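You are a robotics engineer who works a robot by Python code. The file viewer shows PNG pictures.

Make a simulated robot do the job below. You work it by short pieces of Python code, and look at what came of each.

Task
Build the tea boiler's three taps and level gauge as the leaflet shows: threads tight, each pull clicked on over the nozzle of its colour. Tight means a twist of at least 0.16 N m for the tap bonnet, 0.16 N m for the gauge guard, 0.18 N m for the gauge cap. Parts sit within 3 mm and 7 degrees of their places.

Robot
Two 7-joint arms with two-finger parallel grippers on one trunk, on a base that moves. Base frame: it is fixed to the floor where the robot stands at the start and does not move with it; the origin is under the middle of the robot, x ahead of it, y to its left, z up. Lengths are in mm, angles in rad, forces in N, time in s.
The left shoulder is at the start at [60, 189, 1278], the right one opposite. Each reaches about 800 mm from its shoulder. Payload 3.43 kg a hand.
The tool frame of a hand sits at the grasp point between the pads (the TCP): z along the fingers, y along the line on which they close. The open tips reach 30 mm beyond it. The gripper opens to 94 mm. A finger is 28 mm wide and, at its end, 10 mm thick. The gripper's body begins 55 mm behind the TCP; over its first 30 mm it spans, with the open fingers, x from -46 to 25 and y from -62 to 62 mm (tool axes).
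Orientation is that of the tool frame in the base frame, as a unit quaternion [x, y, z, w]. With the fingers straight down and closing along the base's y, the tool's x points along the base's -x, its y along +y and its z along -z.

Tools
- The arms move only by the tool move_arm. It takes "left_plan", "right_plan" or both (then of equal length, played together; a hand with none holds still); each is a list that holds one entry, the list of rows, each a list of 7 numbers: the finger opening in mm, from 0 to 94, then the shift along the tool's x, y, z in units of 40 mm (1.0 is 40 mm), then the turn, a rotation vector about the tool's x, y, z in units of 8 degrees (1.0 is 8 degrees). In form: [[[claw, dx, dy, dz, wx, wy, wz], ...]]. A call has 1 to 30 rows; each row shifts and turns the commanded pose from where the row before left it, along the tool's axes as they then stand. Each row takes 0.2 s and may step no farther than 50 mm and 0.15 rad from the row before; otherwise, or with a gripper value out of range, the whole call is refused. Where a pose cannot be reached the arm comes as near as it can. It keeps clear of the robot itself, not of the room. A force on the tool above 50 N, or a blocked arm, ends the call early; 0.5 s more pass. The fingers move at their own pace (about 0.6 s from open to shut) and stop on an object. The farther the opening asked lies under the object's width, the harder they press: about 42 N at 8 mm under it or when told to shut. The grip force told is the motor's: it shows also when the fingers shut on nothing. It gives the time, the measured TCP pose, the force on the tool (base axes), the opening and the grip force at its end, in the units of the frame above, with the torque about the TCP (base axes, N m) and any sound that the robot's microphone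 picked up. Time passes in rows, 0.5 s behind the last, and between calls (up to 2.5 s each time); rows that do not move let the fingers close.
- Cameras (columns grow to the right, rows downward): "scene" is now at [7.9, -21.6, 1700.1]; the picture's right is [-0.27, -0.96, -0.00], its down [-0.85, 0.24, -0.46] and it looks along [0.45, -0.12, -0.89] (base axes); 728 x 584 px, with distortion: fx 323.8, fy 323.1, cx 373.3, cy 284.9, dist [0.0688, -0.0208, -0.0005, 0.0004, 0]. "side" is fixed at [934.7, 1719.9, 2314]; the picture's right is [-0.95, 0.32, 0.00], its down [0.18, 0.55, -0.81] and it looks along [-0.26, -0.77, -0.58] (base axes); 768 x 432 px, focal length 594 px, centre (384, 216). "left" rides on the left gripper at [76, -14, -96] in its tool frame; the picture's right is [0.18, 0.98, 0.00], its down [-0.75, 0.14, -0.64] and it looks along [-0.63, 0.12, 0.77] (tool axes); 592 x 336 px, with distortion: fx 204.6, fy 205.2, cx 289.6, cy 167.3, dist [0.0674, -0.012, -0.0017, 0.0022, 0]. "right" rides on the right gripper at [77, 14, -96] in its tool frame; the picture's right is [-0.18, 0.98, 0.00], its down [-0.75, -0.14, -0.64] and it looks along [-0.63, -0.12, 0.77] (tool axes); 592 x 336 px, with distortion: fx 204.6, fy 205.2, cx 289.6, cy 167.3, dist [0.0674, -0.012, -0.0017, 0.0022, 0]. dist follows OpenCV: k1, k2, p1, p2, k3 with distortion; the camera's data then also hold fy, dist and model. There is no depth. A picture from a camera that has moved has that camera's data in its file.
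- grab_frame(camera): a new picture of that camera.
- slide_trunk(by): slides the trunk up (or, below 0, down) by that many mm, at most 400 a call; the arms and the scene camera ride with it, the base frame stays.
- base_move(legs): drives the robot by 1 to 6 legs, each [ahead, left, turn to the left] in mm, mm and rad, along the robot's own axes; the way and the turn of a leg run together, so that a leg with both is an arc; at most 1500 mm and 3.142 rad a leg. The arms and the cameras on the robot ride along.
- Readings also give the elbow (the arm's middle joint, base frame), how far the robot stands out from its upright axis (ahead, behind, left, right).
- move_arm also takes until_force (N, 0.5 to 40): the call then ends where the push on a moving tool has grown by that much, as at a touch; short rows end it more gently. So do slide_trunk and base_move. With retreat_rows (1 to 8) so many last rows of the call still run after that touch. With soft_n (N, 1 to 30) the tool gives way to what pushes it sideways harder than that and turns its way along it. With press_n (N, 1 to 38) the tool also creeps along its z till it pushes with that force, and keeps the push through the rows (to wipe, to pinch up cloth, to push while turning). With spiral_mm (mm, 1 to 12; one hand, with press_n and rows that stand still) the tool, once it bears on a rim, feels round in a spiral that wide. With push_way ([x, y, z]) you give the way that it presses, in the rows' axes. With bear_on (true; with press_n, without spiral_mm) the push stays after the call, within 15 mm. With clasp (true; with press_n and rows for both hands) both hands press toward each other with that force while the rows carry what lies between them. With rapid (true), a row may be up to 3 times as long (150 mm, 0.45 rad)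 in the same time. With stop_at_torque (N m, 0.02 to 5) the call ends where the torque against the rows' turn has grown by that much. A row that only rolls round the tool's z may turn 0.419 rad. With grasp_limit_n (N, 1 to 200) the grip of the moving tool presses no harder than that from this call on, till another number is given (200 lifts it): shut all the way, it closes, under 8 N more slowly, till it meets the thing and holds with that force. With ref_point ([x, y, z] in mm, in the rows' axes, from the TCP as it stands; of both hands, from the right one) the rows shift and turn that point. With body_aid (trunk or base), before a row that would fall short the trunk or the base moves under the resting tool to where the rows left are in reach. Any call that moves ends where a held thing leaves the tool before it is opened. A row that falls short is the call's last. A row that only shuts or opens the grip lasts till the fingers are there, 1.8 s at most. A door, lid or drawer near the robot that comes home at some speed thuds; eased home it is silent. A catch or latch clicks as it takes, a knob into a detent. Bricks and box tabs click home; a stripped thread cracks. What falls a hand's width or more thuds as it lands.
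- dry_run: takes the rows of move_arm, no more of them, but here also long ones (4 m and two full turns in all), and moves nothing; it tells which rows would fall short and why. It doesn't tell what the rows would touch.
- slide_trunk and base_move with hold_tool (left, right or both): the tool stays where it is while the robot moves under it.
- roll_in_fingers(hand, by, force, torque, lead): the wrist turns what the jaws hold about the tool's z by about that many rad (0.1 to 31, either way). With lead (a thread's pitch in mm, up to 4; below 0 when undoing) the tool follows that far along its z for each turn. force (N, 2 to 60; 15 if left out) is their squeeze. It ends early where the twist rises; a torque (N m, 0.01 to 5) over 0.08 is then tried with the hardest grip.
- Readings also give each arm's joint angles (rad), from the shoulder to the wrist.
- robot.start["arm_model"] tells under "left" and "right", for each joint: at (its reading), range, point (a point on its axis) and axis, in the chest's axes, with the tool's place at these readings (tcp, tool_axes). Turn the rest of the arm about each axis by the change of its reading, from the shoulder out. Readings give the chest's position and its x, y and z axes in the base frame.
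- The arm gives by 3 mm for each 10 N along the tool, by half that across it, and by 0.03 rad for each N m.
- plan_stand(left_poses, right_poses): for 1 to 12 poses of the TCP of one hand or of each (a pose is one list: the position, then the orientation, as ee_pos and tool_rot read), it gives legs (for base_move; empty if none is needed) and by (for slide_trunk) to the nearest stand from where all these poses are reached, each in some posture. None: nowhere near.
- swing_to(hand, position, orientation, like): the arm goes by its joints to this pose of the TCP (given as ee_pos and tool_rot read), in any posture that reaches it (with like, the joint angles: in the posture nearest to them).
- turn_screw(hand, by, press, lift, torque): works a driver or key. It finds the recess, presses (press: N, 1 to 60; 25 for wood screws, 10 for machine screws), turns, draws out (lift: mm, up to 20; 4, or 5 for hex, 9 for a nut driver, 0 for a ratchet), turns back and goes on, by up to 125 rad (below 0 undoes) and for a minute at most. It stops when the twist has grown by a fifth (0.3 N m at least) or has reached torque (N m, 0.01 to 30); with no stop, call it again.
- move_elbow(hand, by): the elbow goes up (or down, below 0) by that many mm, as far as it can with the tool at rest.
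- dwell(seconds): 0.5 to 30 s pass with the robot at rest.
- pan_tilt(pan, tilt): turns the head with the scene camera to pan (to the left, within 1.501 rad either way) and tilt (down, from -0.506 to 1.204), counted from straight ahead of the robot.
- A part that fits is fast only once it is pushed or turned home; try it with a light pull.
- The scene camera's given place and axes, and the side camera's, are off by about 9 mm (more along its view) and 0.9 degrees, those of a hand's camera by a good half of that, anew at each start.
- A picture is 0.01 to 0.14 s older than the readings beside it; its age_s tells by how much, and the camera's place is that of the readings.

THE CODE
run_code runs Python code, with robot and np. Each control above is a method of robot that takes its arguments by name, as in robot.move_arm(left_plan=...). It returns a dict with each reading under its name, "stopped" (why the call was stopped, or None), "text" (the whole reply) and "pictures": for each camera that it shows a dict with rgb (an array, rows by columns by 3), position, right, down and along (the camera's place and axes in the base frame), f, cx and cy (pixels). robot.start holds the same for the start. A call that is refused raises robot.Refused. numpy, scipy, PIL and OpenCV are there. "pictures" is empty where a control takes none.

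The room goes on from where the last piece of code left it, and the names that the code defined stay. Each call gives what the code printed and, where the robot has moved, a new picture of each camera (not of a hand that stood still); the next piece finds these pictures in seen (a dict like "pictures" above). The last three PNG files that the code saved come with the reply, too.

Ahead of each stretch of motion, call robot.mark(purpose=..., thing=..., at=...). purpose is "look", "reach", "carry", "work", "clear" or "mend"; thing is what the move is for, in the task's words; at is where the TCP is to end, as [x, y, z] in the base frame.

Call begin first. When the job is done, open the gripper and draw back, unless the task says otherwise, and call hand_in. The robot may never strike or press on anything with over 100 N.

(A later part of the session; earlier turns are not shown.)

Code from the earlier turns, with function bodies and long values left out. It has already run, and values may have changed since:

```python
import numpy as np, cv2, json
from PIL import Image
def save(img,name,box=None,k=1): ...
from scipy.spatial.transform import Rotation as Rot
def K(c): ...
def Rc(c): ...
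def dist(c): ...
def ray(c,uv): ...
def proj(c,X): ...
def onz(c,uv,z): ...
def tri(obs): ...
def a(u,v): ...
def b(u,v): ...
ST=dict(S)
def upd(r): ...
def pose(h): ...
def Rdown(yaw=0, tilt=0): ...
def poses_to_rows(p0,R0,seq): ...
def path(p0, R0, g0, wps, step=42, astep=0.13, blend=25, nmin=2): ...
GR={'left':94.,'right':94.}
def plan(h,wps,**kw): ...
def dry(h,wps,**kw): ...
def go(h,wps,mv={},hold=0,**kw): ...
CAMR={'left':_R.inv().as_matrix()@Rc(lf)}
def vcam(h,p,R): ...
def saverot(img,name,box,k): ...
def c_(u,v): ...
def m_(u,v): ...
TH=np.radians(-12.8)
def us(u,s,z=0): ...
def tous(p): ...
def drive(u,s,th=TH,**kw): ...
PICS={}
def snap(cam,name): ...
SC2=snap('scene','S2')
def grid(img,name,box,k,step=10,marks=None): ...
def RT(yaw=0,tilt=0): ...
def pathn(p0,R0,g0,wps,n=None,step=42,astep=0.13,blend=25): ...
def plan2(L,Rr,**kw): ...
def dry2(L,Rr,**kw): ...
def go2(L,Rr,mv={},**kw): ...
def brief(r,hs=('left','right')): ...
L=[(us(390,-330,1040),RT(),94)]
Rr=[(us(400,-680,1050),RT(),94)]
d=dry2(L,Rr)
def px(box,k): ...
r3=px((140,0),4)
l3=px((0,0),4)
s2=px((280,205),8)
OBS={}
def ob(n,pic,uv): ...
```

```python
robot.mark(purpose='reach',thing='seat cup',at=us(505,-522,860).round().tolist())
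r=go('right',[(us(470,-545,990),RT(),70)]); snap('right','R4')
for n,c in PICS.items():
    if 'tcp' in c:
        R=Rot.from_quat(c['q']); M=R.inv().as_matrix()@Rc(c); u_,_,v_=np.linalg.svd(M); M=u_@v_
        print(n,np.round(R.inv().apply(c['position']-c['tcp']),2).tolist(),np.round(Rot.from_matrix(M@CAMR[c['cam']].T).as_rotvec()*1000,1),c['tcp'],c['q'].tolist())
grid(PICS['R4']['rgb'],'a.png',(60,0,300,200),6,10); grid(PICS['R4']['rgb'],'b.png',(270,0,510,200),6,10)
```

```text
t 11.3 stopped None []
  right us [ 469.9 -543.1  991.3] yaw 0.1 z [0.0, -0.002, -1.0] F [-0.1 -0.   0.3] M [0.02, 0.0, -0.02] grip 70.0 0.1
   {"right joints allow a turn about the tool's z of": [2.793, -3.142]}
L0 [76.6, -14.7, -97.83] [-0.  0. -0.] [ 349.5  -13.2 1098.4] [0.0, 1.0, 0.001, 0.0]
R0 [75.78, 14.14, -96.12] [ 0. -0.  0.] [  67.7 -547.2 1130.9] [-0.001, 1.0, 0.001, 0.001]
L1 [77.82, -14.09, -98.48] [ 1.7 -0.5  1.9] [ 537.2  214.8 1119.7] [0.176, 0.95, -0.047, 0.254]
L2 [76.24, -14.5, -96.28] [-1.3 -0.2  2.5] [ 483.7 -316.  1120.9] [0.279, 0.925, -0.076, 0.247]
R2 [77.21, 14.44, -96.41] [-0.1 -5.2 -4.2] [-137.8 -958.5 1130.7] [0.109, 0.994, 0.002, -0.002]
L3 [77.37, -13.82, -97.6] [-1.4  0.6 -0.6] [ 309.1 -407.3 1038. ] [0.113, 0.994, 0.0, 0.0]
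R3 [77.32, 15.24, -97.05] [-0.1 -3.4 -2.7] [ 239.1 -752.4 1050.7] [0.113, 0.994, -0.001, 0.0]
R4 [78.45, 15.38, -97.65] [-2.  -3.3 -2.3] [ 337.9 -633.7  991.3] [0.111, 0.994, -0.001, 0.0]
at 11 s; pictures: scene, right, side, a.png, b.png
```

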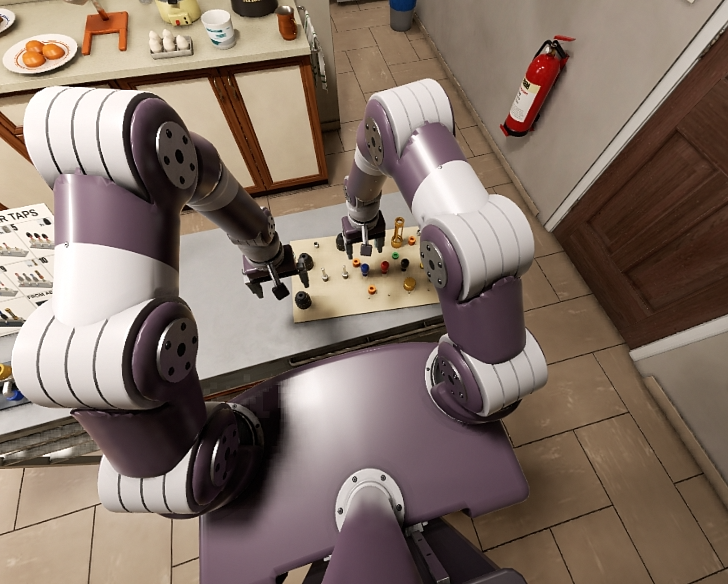

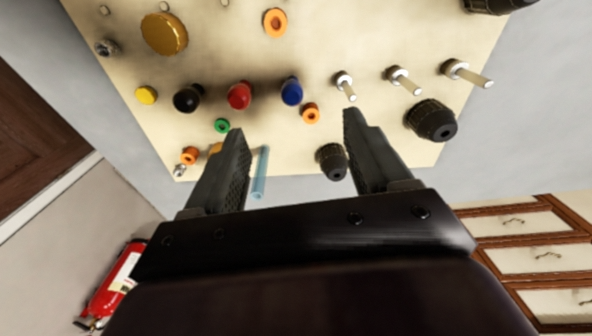

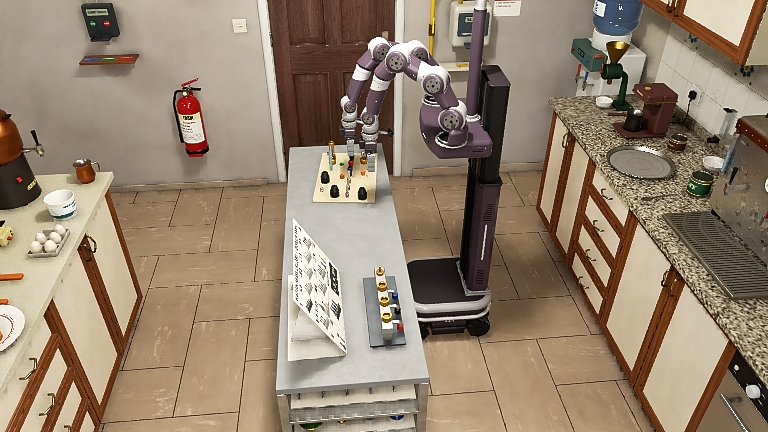

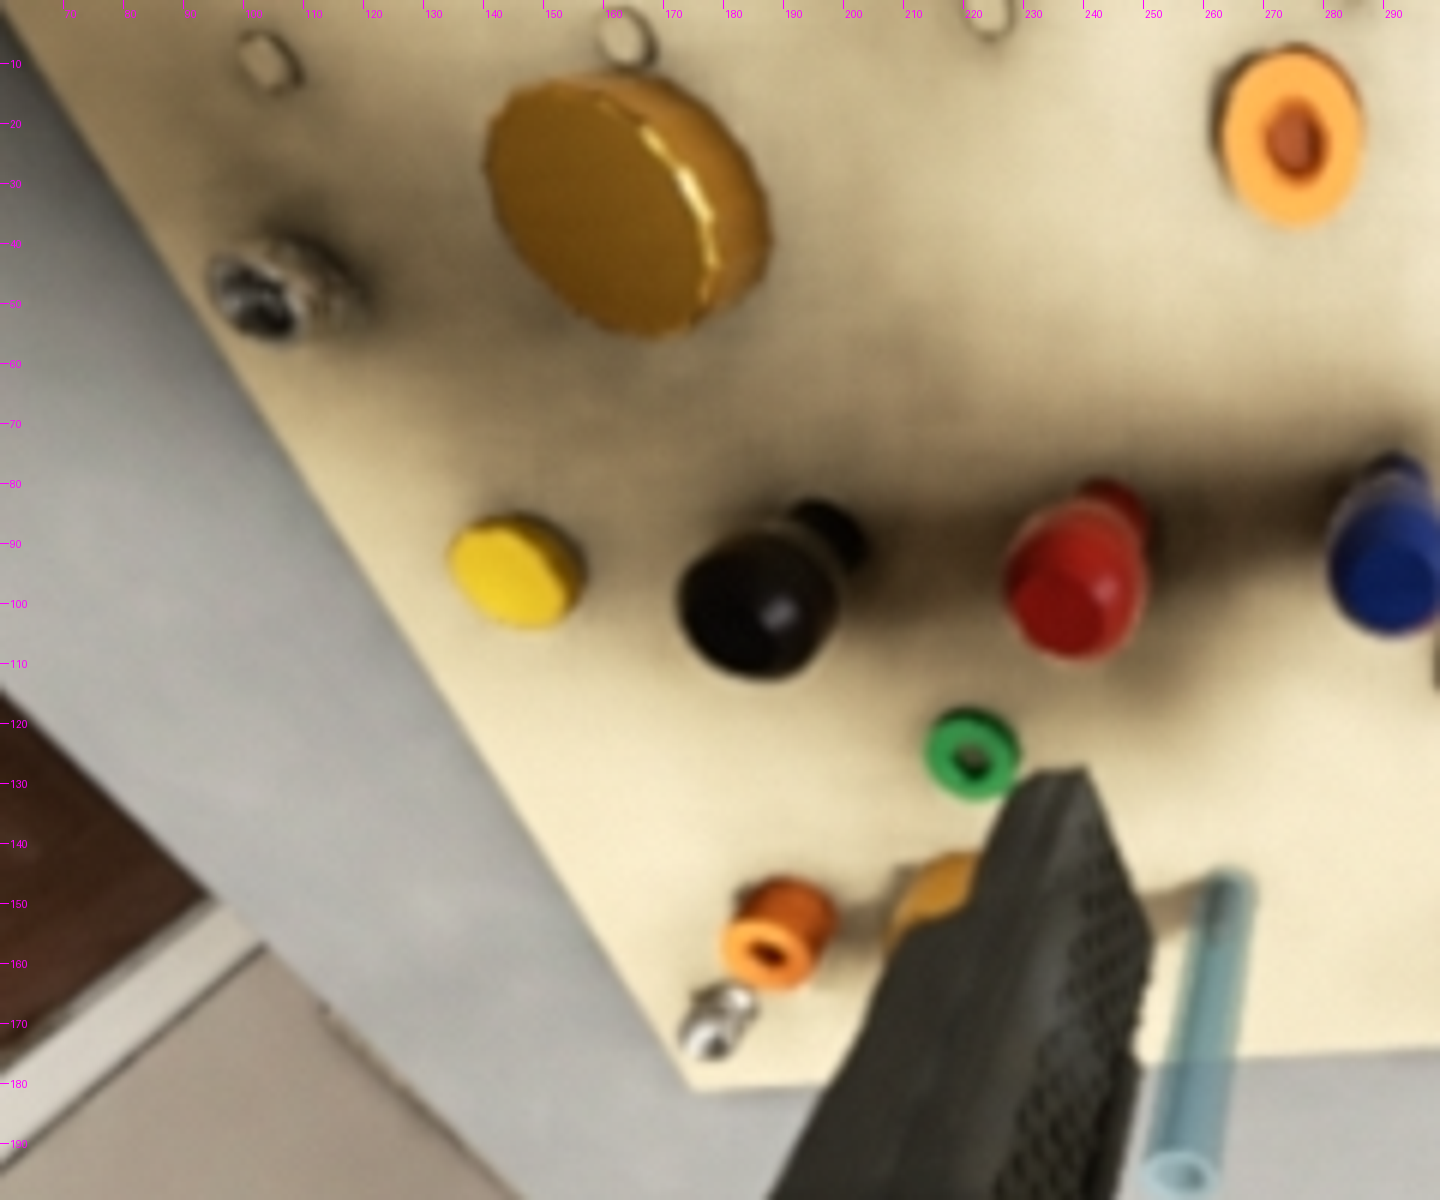

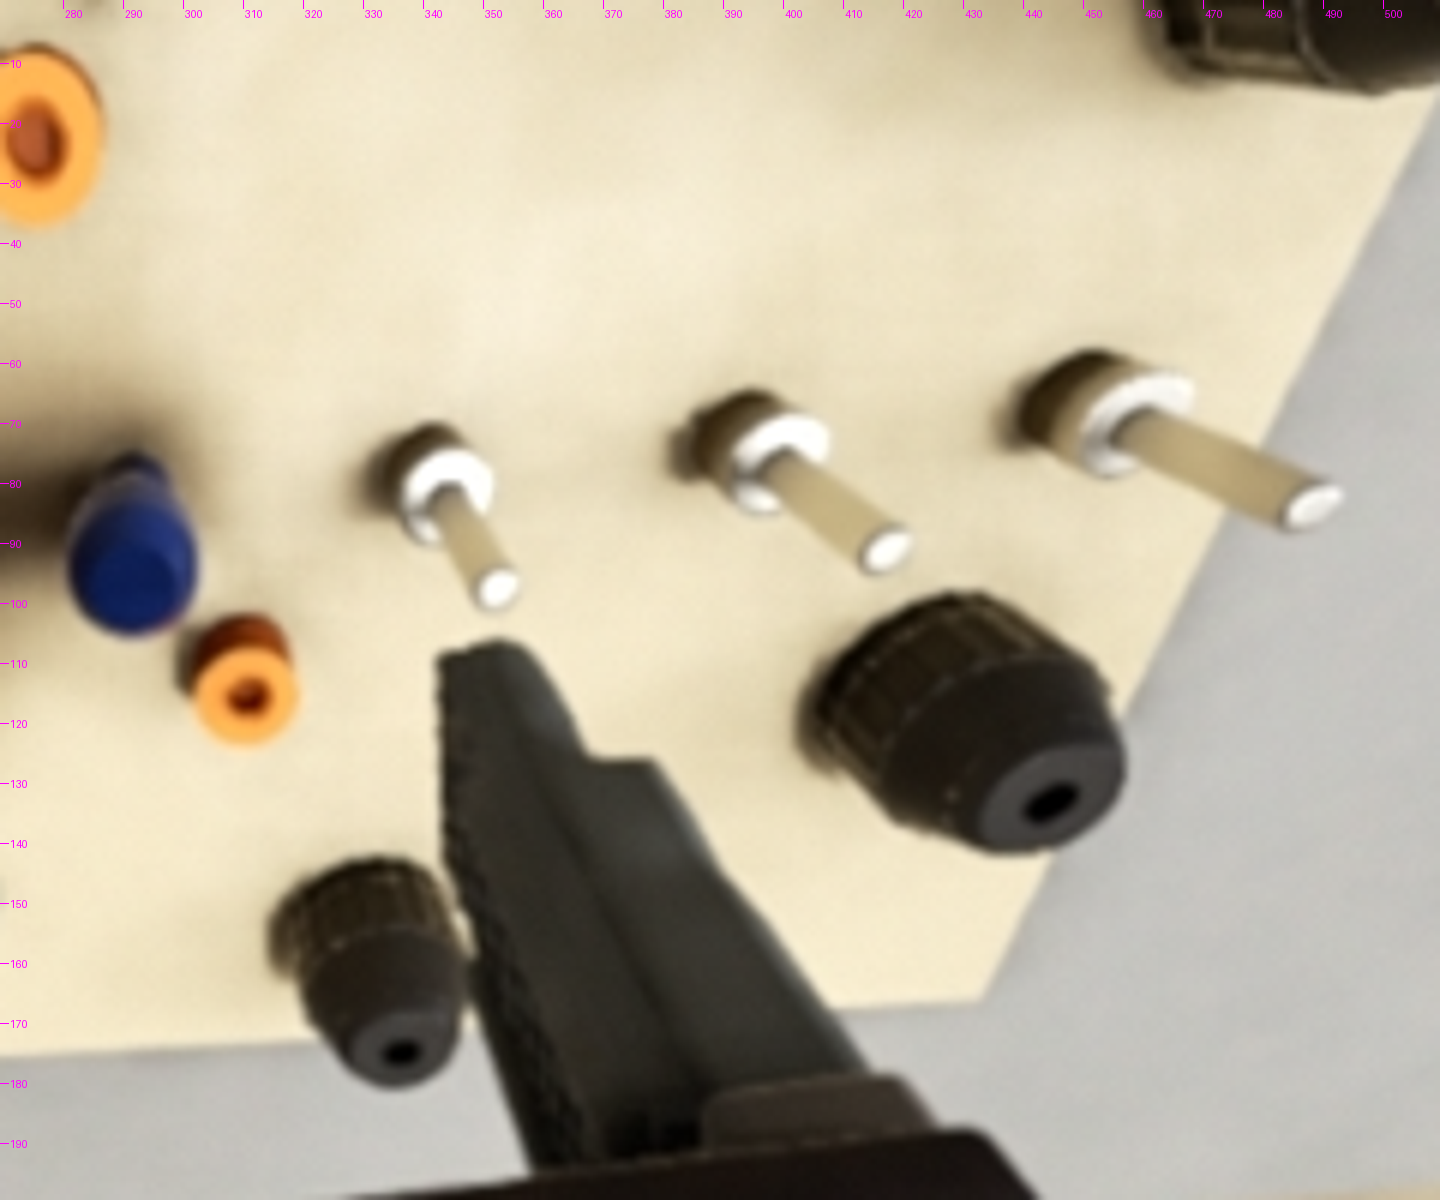

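```python
from scipy.optimize import least_squares
def orth(M): u_,_,v_=np.linalg.svd(M); return u_@v_
MNT={'left':[],'right':[]}; _seenm=set()
def addm(c):
    key=(c['cam'],tuple(c['tcp']))
    if key in _seenm: return
    _seenm.add(key); R=Rot.from_quat(c['q']); MNT[c['cam']].append((R.inv().apply(c['position']-c['tcp']),orth(R.inv().as_matrix()@Rc(c))))
for c in PICS.values():
    if 'tcp' in c: addm(c)
def mount(h): return np.mean([m[0] for m in MNT[h]],0),orth(np.mean([m[1] for m in MNT[h]],0))
def toolpose(c):
    o,M=mount(c['cam']); R=Rot.from_matrix(orth(Rc(c))@M.T); return np.array(c['position'])-R.apply(o),R
DEL={'left':np.zeros(6),'right':np.zeros(6)}
def cal(c,d=None):
    d=DEL[c['cam']] if d is None else d
    M=orth(Rc(c)); M2=M@Rot.from_rotvec(d[3:]/1000).as_matrix(); o=dict(c); o.update(position=np.array(c['position'])+M@d[:3],right=M2[:,0],down=M2[:,1],along=M2[:,2]); return o
def C(n): return cal(PICS[n])
ra=px((60,0),6); rb=px((270,0),6)
for n,uv in dict(cup1=(1295,140),green=(973,760),cup3=(768,953),glass=(1182,1175),matFR=(692,1092),yellow=(507,577),peg4=(266,63),peg3=(626,38)).items(): ob(n,'R4',ra(*uv))
for n,uv in dict(cup2=(247,696),stem1=(496,589),stem2=(885,550),stem3=(1312,504),bon2=(1051,803),bon3=(402,1053),matFL=(983,999)).items(): ob(n,'R4',rb(*uv))
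ob('peg4','R3',r3(499,207)); ob('peg3','R3',r3(674,188))
ob('bon2','R3',(514.6,135.2)); ob('stem3','R3',(559.5,99.3)); ob('stem2','R3',(503.3,104))
l0=PICS['L0']
f6=px((170,90),6)
FING=[('L3',(1,-1),f6(346,94)),('L3',(-1,-1),f6(351,285)),('L3',(1,1),f6(1123,235)),('L3',(-1,1),f6(1047,402)),
      ('R3',(1,-1),f6(331,242)),('R3',(-1,-1),f6(409,417)),('R3',(1,1),f6(1149,93)),('R3',(-1,1),f6(1143,300)),
      ('R4',(1,-1),ra(1086,766)),('R4',(-1,-1),ra(1153,945)),('R4',(1,1),rb(436,654)),('R4',(-1,1),rb(443,850))]
PT={}
def BA(verbose=True,skip=()):
    names=[n for n,o in OBS.items() if len([p for p in o if p[0] in 'LR'])>1 and n not in skip]
    X0=[tri([(C(p),uv) for p,uv in OBS[n].items() if p[0] in 'LR'])[0] for n in names]
    bypic={}
    for i,n in enumerate(names):
        for p,uv in OBS[n].items():
            if p[0] in 'LR': bypic.setdefault(p,[]).append((i,uv))
    tp={p:toolpose(PICS[p]) for p in set(f[0] for f in FING)}
    def f(x,lab=False):
        d={'left':x[:6],'right':x[6:12]}; w,dy,dz=x[12:15]; X=x[15:].reshape(-1,3); res=[];L=[]
        for p,l in bypic.items():
            c=cal(PICS[p],d[PICS[p]['cam']]); res.append(((proj(c,X[[i for i,_ in l]])-np.array([u for _,u in l]))/.35).ravel()); L+=[(p,names[i]) for i,_ in l]
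        for p,(sx,sy),uv in FING:
            c=cal(PICS[p],d[PICS[p]['cam']]); t,R=tp[p]
            res.append((proj(c,t+R.apply([sx*w,sy*(PICS[p]['grip']/2+dy),30+dz]))[0]-uv)/.7); L.append((p,'fing',sx,sy))
        if lab: return L,np.concatenate(res).reshape(-1,2)
        res+= [x[:3]/3,x[3:6]/6,x[6:9]/3,x[9:12]/6,[(w-13)/2,dy/.7,dz/.7]]
        return np.concatenate(res)
    x0=np.r_[DEL['left'],DEL['right'],12,0,0,np.ravel(X0)]
    s=least_squares(f,x0,loss='soft_l1',f_scale=2); x=s.x
    DEL['left']=x[:6].copy();DEL['right']=x[6:12].copy()
    cov=np.linalg.inv(s.jac.T@s.jac); sg=np.sqrt(np.diag(cov))
    for i,n in enumerate(names): PT[n]=x[15+3*i:18+3*i]
    if verbose:
        print('L',x[:6],sg[:6]);print('R',x[6:12],sg[6:12]);print('w,dy,dz',x[12:15])
        for i,n in enumerate(names): print(n,tous(PT[n]),sg[15+3*i:18+3*i],len(OBS[n]))
        L,res=f(x,True); print('rms',np.sqrt((res**2).mean())); print([(l,np.round(r_,1).tolist()) for l,r_ in zip(L,res) if np.abs(r_).max()>1.8])
BA()
```

```text
L [-3.1  3.8 -5.8  2.3 13.4 -4.1] [0.5 0.8 1.7 2.9 2.3 2.3]
R [-3.9  2.2  1.3  4.2  6.1  4.8] [0.3 0.7 1.7 3.6 1.6 1.8]
w,dy,dz [12.9 -0.4  0.3]
cup1 [ 414.6 -548.1  843.2] [0.9 0.6 1.8] 4
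cup3 [ 549.2 -713.4  844.1] [1.2 1.1 2. ] 4
green [ 514.8 -650.   829.7] [1.1 0.9 2. ] 4
stem1 [ 483.7 -483.1  885.1] [1.  0.4 1.8] 4
glass [ 566.4 -603.3  921.4] [1.1 0.6 1.8] 4
peg1 [ 397.6 -534.8  826.6] [1.  0.7 1.9] 2
peg2 [ 391.  -594.5  826.7] [0.9 0.7 1.8] 2
yellow [ 457.4 -722.1  835.6] [1.1 0.9 1.9] 3
matFR [ 608.7 -778.3  819.7] [1.6 1.6 2.5] 3
matFL [ 657.6 -335.7  819.4] [3.6 1.8 3.7] 3
spr1 [ 607.9 -419.1  842.3] [1.5 0.6 2.2] 3
cup2 [ 515.1 -525.4  842.8] [1.2 0.7 2.2] 3
stem3 [ 495.4 -363.3  887.6] [1.1 0.5 2. ] 4
bon2 [ 551.3 -377.6  876.7] [1.3 0.5 2. ] 4
stem2 [ 489.4 -423.3  886.3] [1.4 0.9 2.4] 3
peg4 [ 378.7 -713.4  825.5] [1.  0.8 1.8] 2
peg3 [ 384.7 -653.9  826.3] [1.  0.7 1.9] 2
rms 0.5166766503489941
[]
at 11 s; pictures: none, as the robot has not moved
```

```python
NP={'left':10,'right':10}; LASTP={}
def shot(h,name=None):
    if name is None: NP[h]+=1; name=h[0].upper()+str(NP[h])
    c=snap(h,name); addm(c); LASTP[h]=name; return name
def pose(h):
    c=snap(h,'_tmp'); addm(c); return toolpose(c)
def where(h):
    p,R=pose(h); z=R.apply([0,0,1]);x=R.apply([-1,0,0]); print('  true',h,np.round(tous(p),2).tolist(),'yaw %.2f'%(np.degrees(np.arctan2(x[1],x[0])-TH)),'z',np.round(tous(z),4).tolist()); return tous(p)
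def circ(X,r,n=48,R=None):
    t=np.linspace(0,2*np.pi,n,endpoint=False); d=np.c_[np.cos(t),np.sin(t),0*t]*r
    return np.array(X)+(d if R is None else R.apply(d))
def over(pic,circs,name=None,half=30,k=12,ctr=None):
    c=C(pic); ms=[proj(c,circ(*a)) for a in circs]; m=np.concatenate(ms); ctr=(m.max(0)+m.min(0))/2 if ctr is None else ctr
    x,y=int(ctr[0]),int(ctr[1]); return grid(c['rgb'],name,(x-half,y-half,x+half,y+half),k,10,ms)
def tile(ims,name,cols=None):
    cols=cols or len(ims); w=max(i.width for i in ims);h=max(i.height for i in ims); rows=-(-len(ims)//cols)
    o=Image.new('RGB',(w*cols,h*rows))
    for i,im in enumerate(ims): o.paste(im,((i%cols)*w,(i//cols)*h))
    o.save(name)
p=tous(PT['cup2'])
r=go('right',[(us(p[0],p[1],912),RT(),36)]); n=shot('right'); print(n); where('right')
X=PT['cup2']; dz=np.array([0,0,1.])
tile([over(q,[(X,9.5),(X,3.5),(X-22*dz,9.5)],half=25,k=14) for q in (n,'R4')],'a.png')
grid(PICS[n]['rgb'],'b.png',(150,20,450,200),5,10)
```

```text
t 12.7 stopped None []
  right us [ 516.3 -525.6  910.9] yaw 0.1 z [0.002, 0.004, -1.0] F [-0.5  0.1  0. ] M [-0.02, -0.03, 0.01] grip 35.8 0.1
   {"right joints allow a turn about the tool's z of": [2.793, -3.142]}
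R11
  true right [516.93, -526.89, 910.75] yaw 0.11 z [-0.0002, 0.0024, -1.0]
at 13 s; pictures: scene, right, side, a.png, b.png
```

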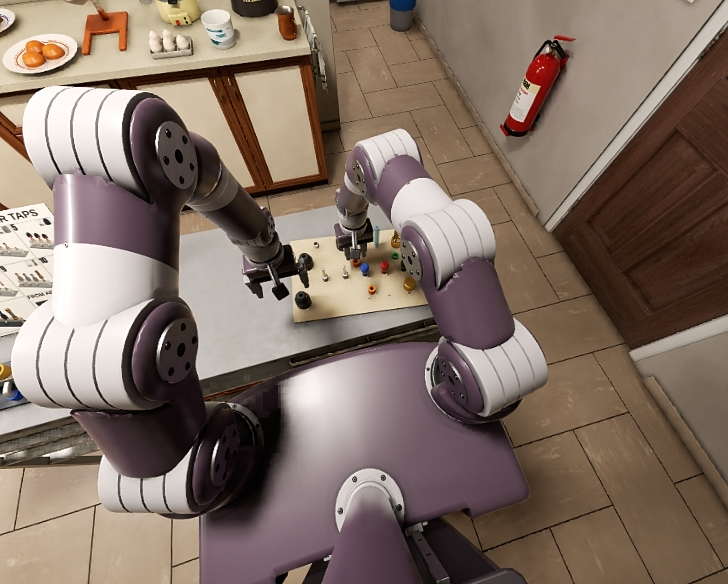

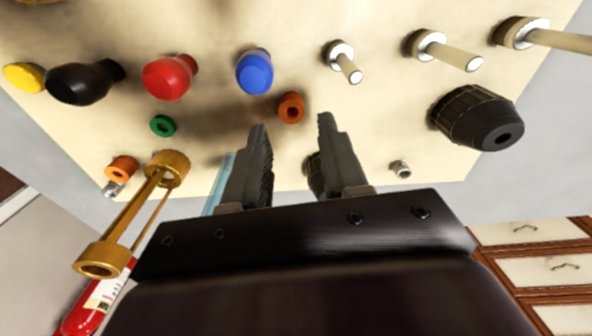

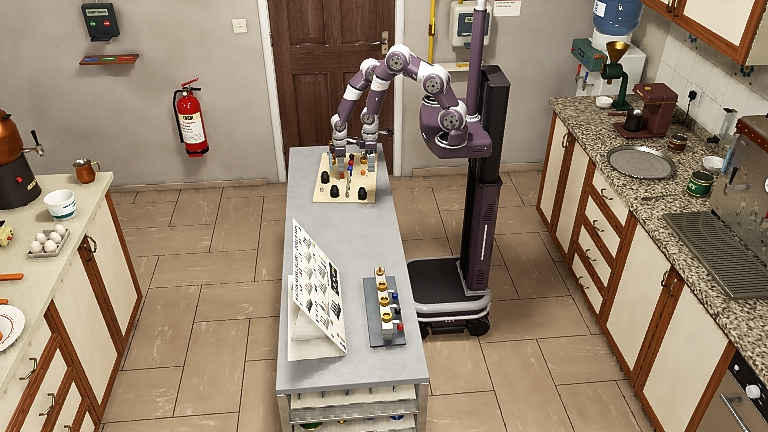

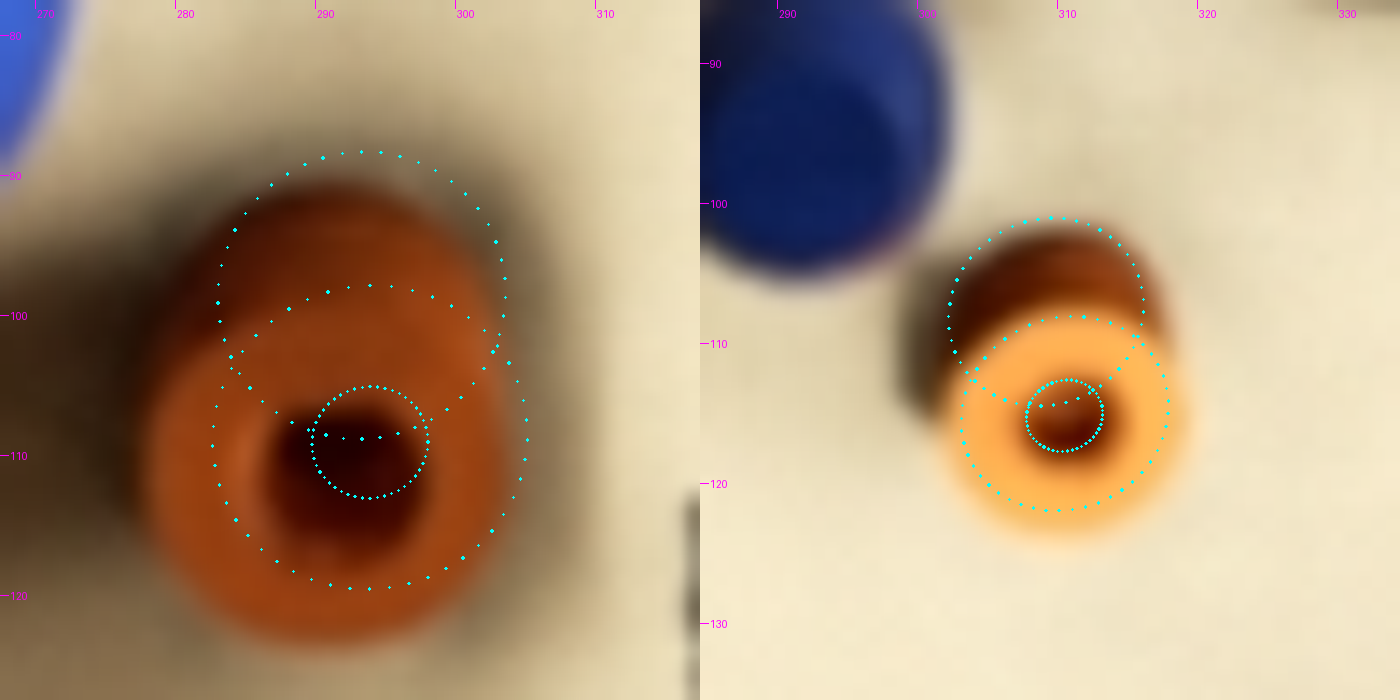

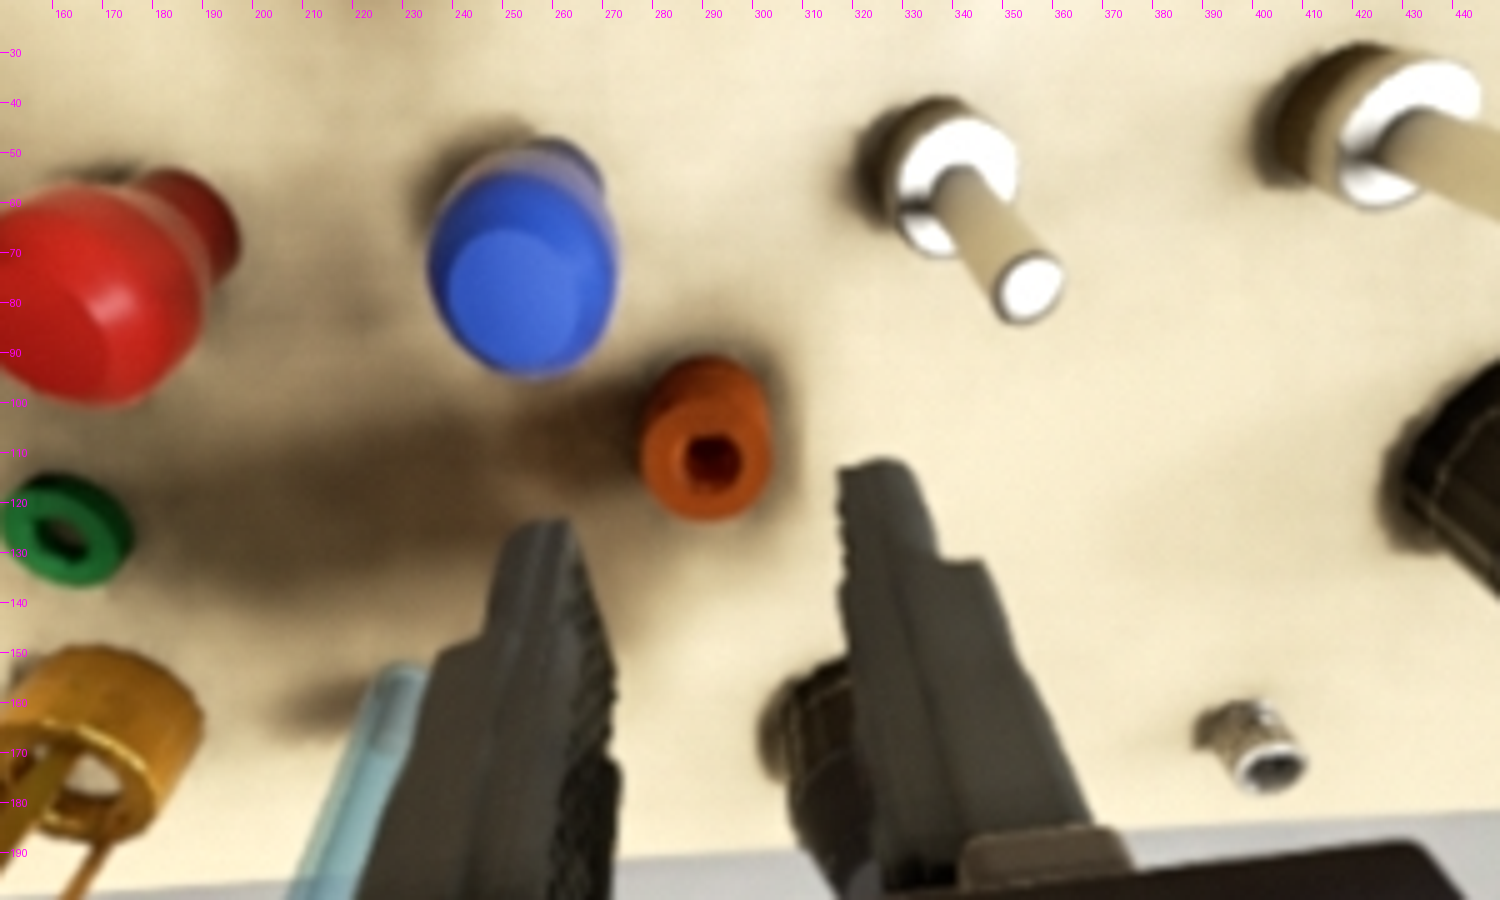

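```python
q=px((150,20),5)
for n_,uv in dict(cup2=(708,460),stem1=(1031,288),green=(66,535),spr1=(1271,769)).items(): ob(n_,'R11',q(*uv))
c=C('R11')
ims=[]
for n_ in ('stem2','bon2','cup3','yellow','matFL','matFR'):
    uv=proj(c,PT[n_])[0]; print(n_,uv); x,y=int(uv[0]),int(uv[1]); ims.append(grid(c['rgb'],None,(x-20,y-20,x+20,y+20),11,10,[uv]))
tile(ims,'a.png',3)
for i in range(4):
    r=robot.grab_frame(camera='right'); print(r['pictures']['right']['position'],r['pictures']['right']['along'].tolist(),r.get('right_ee_pos'),r.get('t'))
print(r['text'])
for h in MNT: print(h,np.round([m[0] for m in MNT[h]],2).tolist())
```

```text
stem2 [481.1  60.2]
bon2 [508.8 136.5]
cup3 [117.5 172.2]
yellow [23.3 75.4]
matFL [466.5 180.1]
matFR [116.1 200.7]
[ 315.4 -597.5 1007.6] [0.5904, -0.2531, -0.7665] None None
[ 315.4 -597.5 1007.6] [0.5904, -0.2531, -0.7665] None None
[ 315.4 -597.5 1007.6] [0.5904, -0.2531, -0.7665] None None
[ 315.4 -597.5 1007.6] [0.5904, -0.2531, -0.7665] None None
taken
left [[76.6, -14.7, -97.83], [77.82, -14.09, -98.48], [76.24, -14.5, -96.28], [77.37, -13.82, -97.6]]
right [[75.78, 14.14, -96.12], [77.21, 14.44, -96.41], [77.32, 15.24, -97.05], [78.45, 15.38, -97.65], [76.17, 13.29, -96.76]]
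at 13 s; pictures: a.png
```

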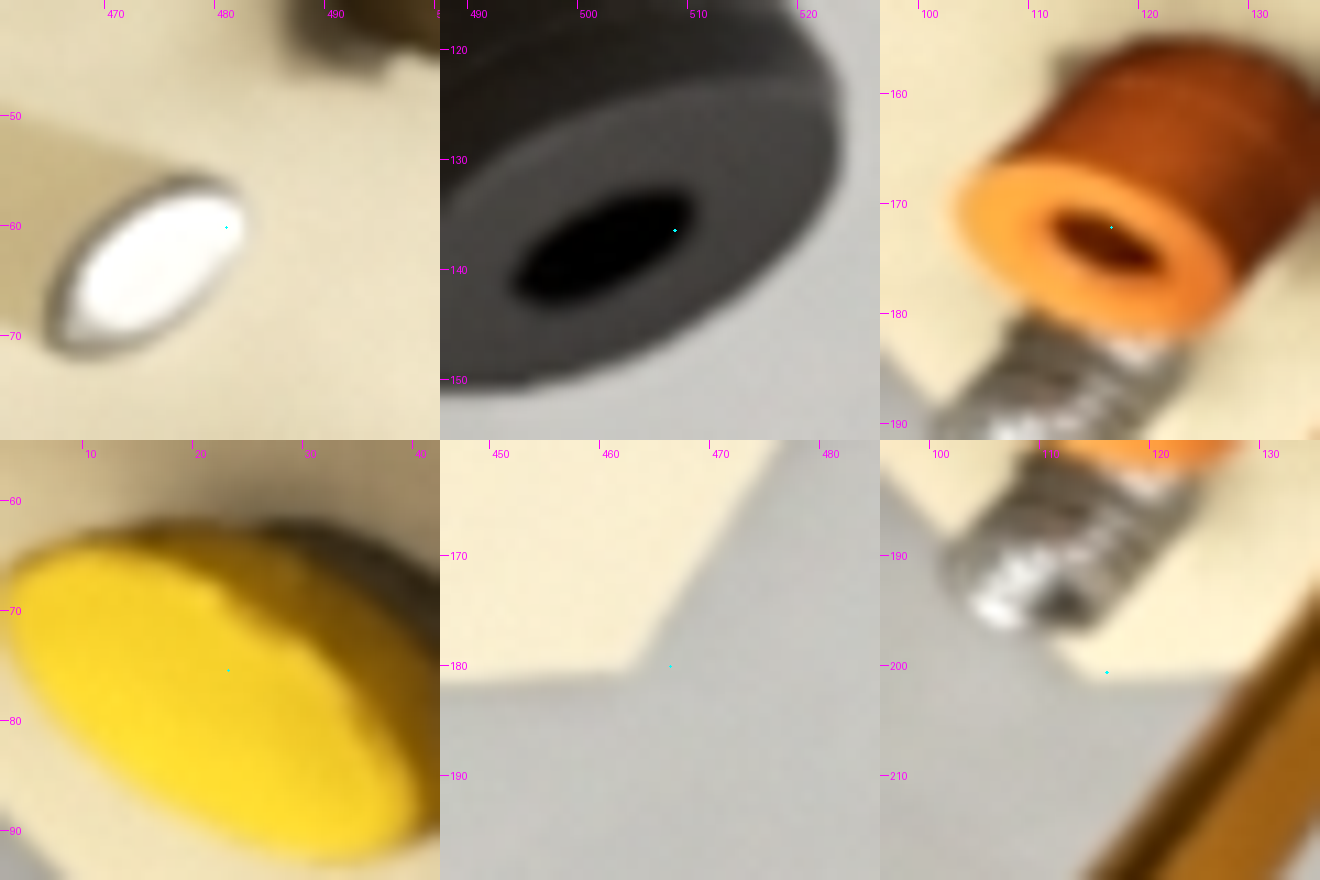

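```python
for n_,uv in dict(stem2=(474.4,63.3),bon2=(502.3,138.1),cup3=(116.9,173.3),yellow=(20.0,78.0),matFL=(463,180.4),matFR=(114.3,201.5)).items(): ob(n_,'R11',uv)
FING+=[('R11',(1,-1),q(567,518)),('R11',(1,1),q(837,468))]
PD={}
def cal(c,d=None,pd=None):
    d=DEL[c['cam']] if d is None else d
    M=orth(Rc(c)); p=np.array(c['position'],float)
    if pd is not None:
        t,R=c['_tp'] if '_tp' in c else toolpose(c); Rd=Rot.from_rotvec(pd[3:]/1000); p=t+Rd.apply(p-t)+pd[:3]; M=Rd.as_matrix()@M
    M2=M@Rot.from_rotvec(d[3:]/1000).as_matrix(); o=dict(c); o.update(position=p+M@d[:3],right=M2[:,0],down=M2[:,1],along=M2[:,2]); return o
def C(n,usepd=True): return cal(PICS[n],None,PD.get(n) if usepd else None)
def BA(verbose=True,skip=(),sp=.6,sr=1.5,show=None):
    names=[n for n,o in OBS.items() if len([p for p in o if p[0] in 'LR'])>1 and n not in skip]
    X0=[tri([(C(p),uv) for p,uv in OBS[n].items() if p[0] in 'LR'])[0] for n in names]
    bypic={}
    for i,n in enumerate(names):
        for p,uv in OBS[n].items():
            if p[0] in 'LR': bypic.setdefault(p,[]).append((i,uv))
    pics=list(bypic); npc=len(pics); o=15+6*npc
    for p in set(pics)|set(f[0] for f in FING): PICS[p].pop('_tp',None); PICS[p]['_tp']=toolpose(PICS[p])
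    def f(x,lab=False):
        d={'left':x[:6],'right':x[6:12]}; w,dy,dz=x[12:15]; pd=x[15:o].reshape(-1,6); X=x[o:].reshape(-1,3); res=[];L=[]
        for j,(p,l) in enumerate(bypic.items()):
            c=cal(PICS[p],d[PICS[p]['cam']],pd[j]); res.append(((proj(c,X[[i for i,_ in l]])-np.array([u for _,u in l]))/.3).ravel()); L+=[(p,names[i]) for i,_ in l]
        cc={}
        for p,(sx,sy),uv in FING:
            if p not in cc: cc[p]=cal(PICS[p],d[PICS[p]['cam']])
            t,R=PICS[p]['_tp']
            res.append((proj(cc[p],t+R.apply([sx*w,sy*(PICS[p]['grip']/2+dy),30+dz]))[0]-uv)/.7); L.append((p,'fing',sx,sy))
        if lab: return L,np.concatenate(res).reshape(-1,2)
        res+= [x[:3]/3.5,x[3:6]/7,x[6:9]/3.5,x[9:12]/7,[(w-13)/2,dy/.7,dz/.7],(pd[:,:3]/sp).ravel(),(pd[:,3:]/sr).ravel()]
        return np.concatenate(res)
    x0=np.r_[DEL['left'],DEL['right'],12,0,0,np.ravel([PD.get(p,np.zeros(6)) for p in pics]),np.ravel(X0)]
    s=least_squares(f,x0,loss='soft_l1',f_scale=2,max_nfev=30); x=s.x
    DEL['left']=x[:6].copy();DEL['right']=x[6:12].copy()
    cov=np.linalg.inv(s.jac.T@s.jac); sg=np.sqrt(np.diag(cov))
    for j,p in enumerate(pics): PD[p]=x[15+6*j:21+6*j].copy()
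    for i,n in enumerate(names): PT[n]=x[o+3*i:o+3+3*i].copy()
    if verbose:
        print('cost',s.cost);print('L',x[:6],sg[:6]);print('R',x[6:12],sg[6:12]);print('w,dy,dz',x[12:15])
        for p in pics[-8:]: 
            t,R=PICS[p]['_tp']; print(p,'pd',tous(PD[p][:3]),tous(PD[p][3:]),'| tcp reading - cam',tous(PICS[p]['tcp']-t),tous((Rot.from_quat(PICS[p]['q'])*R.inv()).as_rotvec()*1000))
        for i,n in enumerate(names):
            if show is None or n in show: print(n,tous(PT[n]),sg[o+3*i:o+3+3*i],len(OBS[n]))
        L,res=f(x,True); print('rms',np.sqrt((res**2).mean())); print([(l,np.round(r_,1).tolist()) for l,r_ in zip(L,res) if np.abs(r_).max()>1.8])
BA(sp=.02,sr=.05,show=('cup1','cup2'))
BA()
```

```text
cost 94.60640263873091
L [ -1.7   4.   -6.1   4.5   7.  -11.4] [0.5 0.7 1.6 2.5 1.9 1.9]
R [-1.7  0.7 -0.7 -7.4 -4.6 -2.6] [0.2 0.6 1.6 1.7 0.8 1.5]
w,dy,dz [13.   0.1  0.3]
R3 pd [-0.  0.  0.] [0. 0. 0.] | tcp reading - cam [ 0.2 -0.8 -0.3] [ 0.   0.8 -0.2]
L3 pd [-0.  0. -0.] [0. 0. 0.] | tcp reading - cam [ 0.4 -0.7 -0. ] [-1.1 -0.6 -1.5]
R4 pd [ 0. -0. -0.] [-0. -0. -0.] | tcp reading - cam [ 1.4 -1.1 -0.9] [-1.9  0.8  0.2]
R11 pd [-0.  0. -0.] [0. 0. 0.] | tcp reading - cam [-0.7  1.3  0.1] [ 1.8 -1.7 -1. ]
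cup1 [ 415.  -550.1  844.2] [0.8 0.5 1.7] 4
cup2 [ 516.4 -527.8  843. ] [1.  0.6 2. ] 4
rms 1.3678609360515845
[(('R3', 'cup1'), [1.8, -1.4]), (('R3', 'spr1'), [-2.0, 2.0]), (('R3', 'stem3'), [6.5, -1.1]), (('R3', 'peg4'), [0.4, -2.6]), (('R3', 'peg3'), [0.4, -2.1]), (('L3', 'stem1'), [0.2, -3.3]), (('R4', 'cup1'), [-2.1, 2.4]), (('R4', 'stem1'), [-3.1, 0.4]), (('R4', 'yellow'), [-2.8, 2.1]), (('R4', 'cup2'), [-3.3, 0.6]), (('R4', 'stem3'), [-3.1, 2.0]), (('R4', 'bon2'), [-5.4, -0.7]), (('L3', 'fing', -1, -1), [-1.8, 0.6]), (('R11', 'fing', 1, -1), [1.9, -0.7])]
cost 28.726422402263434
L [-2.6  3.5 -8.  -1.6  9.3 -4.3] [0.6 0.9 1.6 4.  3.2 2.6]
R [-2.1  1.8 -1.6 -0.1 -3.3  5.7] [0.5 0.8 1.6 3.9 3.  2.4]
w,dy,dz [13.1  0.4  0.4]
R3 pd [-0.4  0.   0.4] [ 0.5  0.5 -0.8] | tcp reading - cam [ 0.2 -0.8 -0.3] [ 0.   0.8 -0.2]
L3 pd [ 0.  -0.1 -0.3] [0.3 0.1 0.2] | tcp reading - cam [ 0.4 -0.7 -0. ] [-1.1 -0.6 -1.5]
R4 pd [ 0.7 -0.6 -0.3] [-2.3 -0.   0.2] | tcp reading - cam [ 1.4 -1.1 -0.9] [-1.9  0.8  0.2]
R11 pd [-0.2  0.7  0.1] [ 1.5 -0.6  0.4] | tcp reading - cam [-0.7  1.3  0.1] [ 1.8 -1.7 -1. ]
cup1 [ 414.  -548.9  845.4] [1.  0.6 1.8] 4
cup3 [ 548.4 -715.5  846.5] [1.2 1.1 2. ] 5
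green [ 514.  -651.5  831.7] [1.1 0.9 2. ] 5
stem1 [ 483.2 -484.2  887. ] [1.  0.5 1.8] 5
glass [ 565.3 -604.5  924.1] [1.2 0.8 1.8] 4
peg1 [ 397.  -535.6  828.7] [1.  0.7 1.9] 2
peg2 [ 390.  -595.1  829.1] [1.  0.8 1.9] 2
yellow [ 455.6 -722.8  840.2] [1.1 1.  2. ] 4
matFR [ 606.1 -780.2  824.5] [1.5 1.5 2.2] 4
matFL [ 658.3 -338.5  820.3] [3.4 1.8 3.2] 4
spr1 [ 609.4 -421.2  842.9] [1.6 0.8 2.1] 4
cup2 [ 515.2 -526.9  844.6] [1.2 0.7 2.1] 4
stem3 [ 495.9 -364.4  888.3] [1.2 0.7 1.9] 4
bon2 [ 552.1 -378.8  877.2] [1.3 0.7 1.9] 5
stem2 [ 489.  -424.7  888.4] [1.2 0.9 2.1] 4
peg4 [ 377.1 -713.9  828.9] [1.1 1.  2.1] 2
peg3 [ 383.5 -654.4  829.2] [1.  0.8 2.1] 2
rms 0.5657379379372798
[(('L3', 'cup2'), [0.1, 2.0])]
at 13 s; pictures: none, as the robot has not moved
```

```python
def campose(c):
    o,M=mount(c['cam']); R=Rot.from_matrix(orth(Rc(c))@M.T); return np.array(c['position'])-R.apply(o),R
def toolpose(c):
    p,R=campose(c); Rq=Rot.from_quat(c['q']); return (p+c['tcp'])/2, Rot.from_rotvec((Rq*R.inv()).as_rotvec()/2)*R
def camT(h,d=None):
    o,M=mount(h); d=DEL[h] if d is None else d; return o+M@d[:3], M@Rot.from_rotvec(d[3:]/1000).as_matrix()
def cal(c,d=None,pd=None):
    t,R=c['_tp'] if '_tp' in c else toolpose(c)
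    if pd is not None: t=t+pd[:3]; R=Rot.from_rotvec(pd[3:]/1000)*R
    o,M=camT(c['cam'],d); M=R.as_matrix()@M; q=dict(c); q.update(position=t+R.apply(o),right=M[:,0],down=M[:,1],along=M[:,2],t=t,R=R); return q
def Ct(n):
    c=dict(PICS[n]); o,M=camT(c['cam']); c.update(position=o,right=M[:,0],down=M[:,1],along=M[:,2]); return c
PD={}
BA(sp=.5,sr=1.2,show=('cup1','cup2','peg1','matFR','matFL'))
def pose(h):
    n=LASTP.get(h)
    if n and np.allclose(PICS[n]['tcp'],ST[h+'_ee_pos']): c=C(n); return c['t'],c['R']
    c=snap(h,'_tmp'); addm(c); return toolpose(c)
X=PT['cup2']; print(tous(pose('right')[0]))
tile([over(q,[(X,11),(X,4.5),(X-21*dz,11)],half=25,k=14) for q in ('R11','R4')],'a.png')
```

```text
cost 26.21687627009122
L [-3.   3.6 -8.  -1.  12.  -3.6] [0.6 0.8 1.6 3.7 2.9 2.5]
R [-2.4  2.  -1.5  1.3 -1.3  6.3] [0.4 0.7 1.6 3.6 2.6 2.3]
w,dy,dz [13.1  0.4  0.4]
R3 pd [-0.2  0.1  0.3] [ 0.6  0.3 -0.7] | tcp reading - cam [ 0.1 -0.4 -0.2] [ 0.   0.4 -0.1]
L3 pd [-0.  -0.1 -0.2] [0.2 0.1 0.1] | tcp reading - cam [ 0.2 -0.3 -0. ] [-0.6 -0.3 -0.8]
R4 pd [ 0.2 -0.2 -0. ] [-1.2  0.   0. ] | tcp reading - cam [ 0.7 -0.5 -0.4] [-1.   0.4  0.1]
R11 pd [ 0.1  0.2 -0.1] [ 0.7 -0.3  0.6] | tcp reading - cam [-0.3  0.7  0.1] [ 0.9 -0.9 -0.5]
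cup1 [ 414.  -548.8  845.3] [0.9 0.6 1.8] 4
peg1 [ 397.  -535.5  828.7] [0.9 0.6 1.8] 2
matFR [ 606.1 -779.8  823.9] [1.4 1.4 2.1] 4
matFL [ 657.5 -338.7  821. ] [3.2 1.7 3. ] 4
cup2 [ 515.1 -526.7  844.5] [1.1 0.6 2. ] 4
rms 0.5623327940426753
[(('L3', 'cup2'), [0.2, 2.0])]
[ 516.7 -526.1  910.8]
at 13 s; pictures: a.png
```

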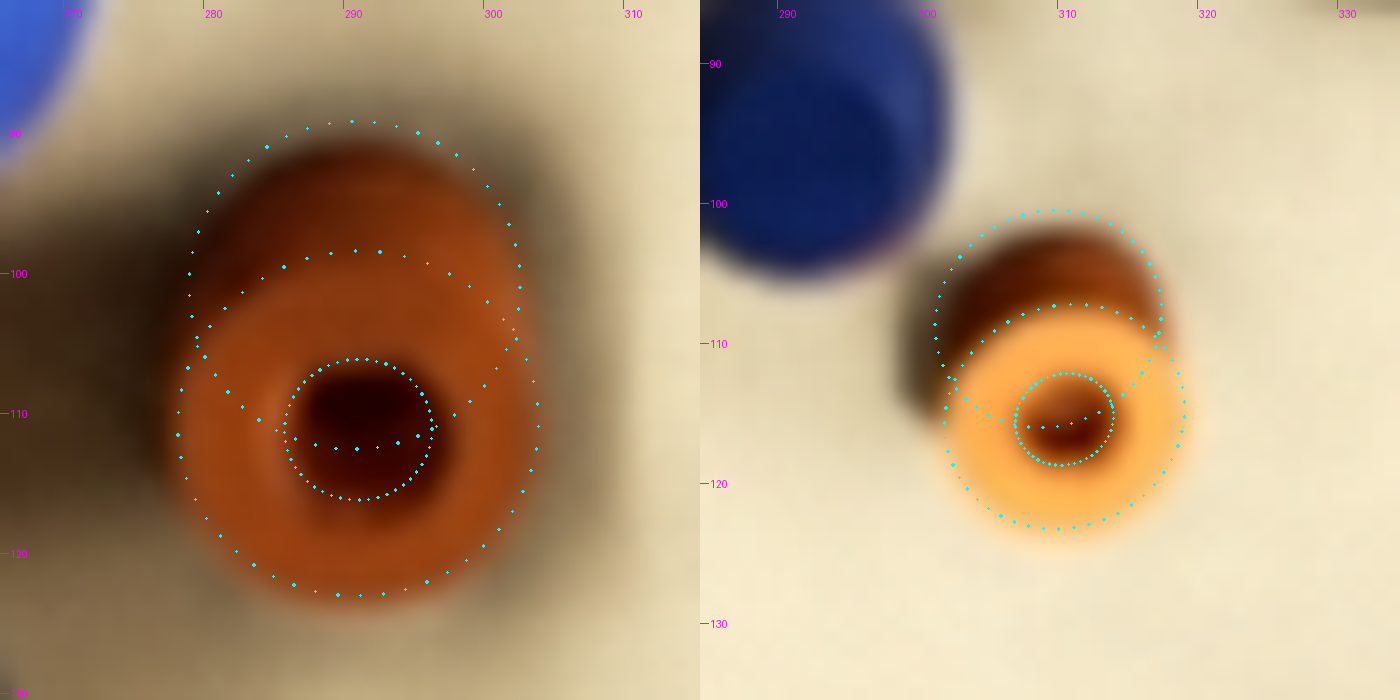

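```python
def grab(h,wps,force=15,mv={},**kw):
    rows=plan(h,wps,**kw); rows+=[[rows[-1][0],0,0,0,0,0,0],[0,0,0,0,0,0,0]]
    r=upd(robot.move_arm(**{h+'_plan':[rows]},grasp_limit_n=force,**mv)); GR[h]=0.; brief(r,(h,)); return r
p=tous(PT['cup2'])
robot.mark(purpose='reach',thing='seat cup',at=us(p[0],p[1],865.5).round().tolist())
r=grab('right',[(us(p[0],p[1],865.5),RT(),36)],step=20); n=shot('right'); print(n); where('right')
X=PT['cup2']
over(n,[(X,11.2),(X,4.5),(X-19*dz,11.2)],'a.png',half=45,k=10)
```

```text
t 15.6 stopped None []
  right us [ 514.5 -526.   865.2] yaw -0.1 z [0.001, -0.006, -1.0] F [0.5 0.2 0. ] M [0.01, -0.01, 0.02] grip 21.3 12.5
   {'left_mean force': [0.06, 0.03, -0.19], 'right_mean force': [0.06, -0.13, 0.11], "right joints allow a turn about the tool's z of": [2.793, -3.142]}
R12
  true right [514.52, -525.52, 865.32] yaw 0.00 z [-0.0001, -0.006, -1.0]
at 16 s; pictures: scene, right, side, a.png
```

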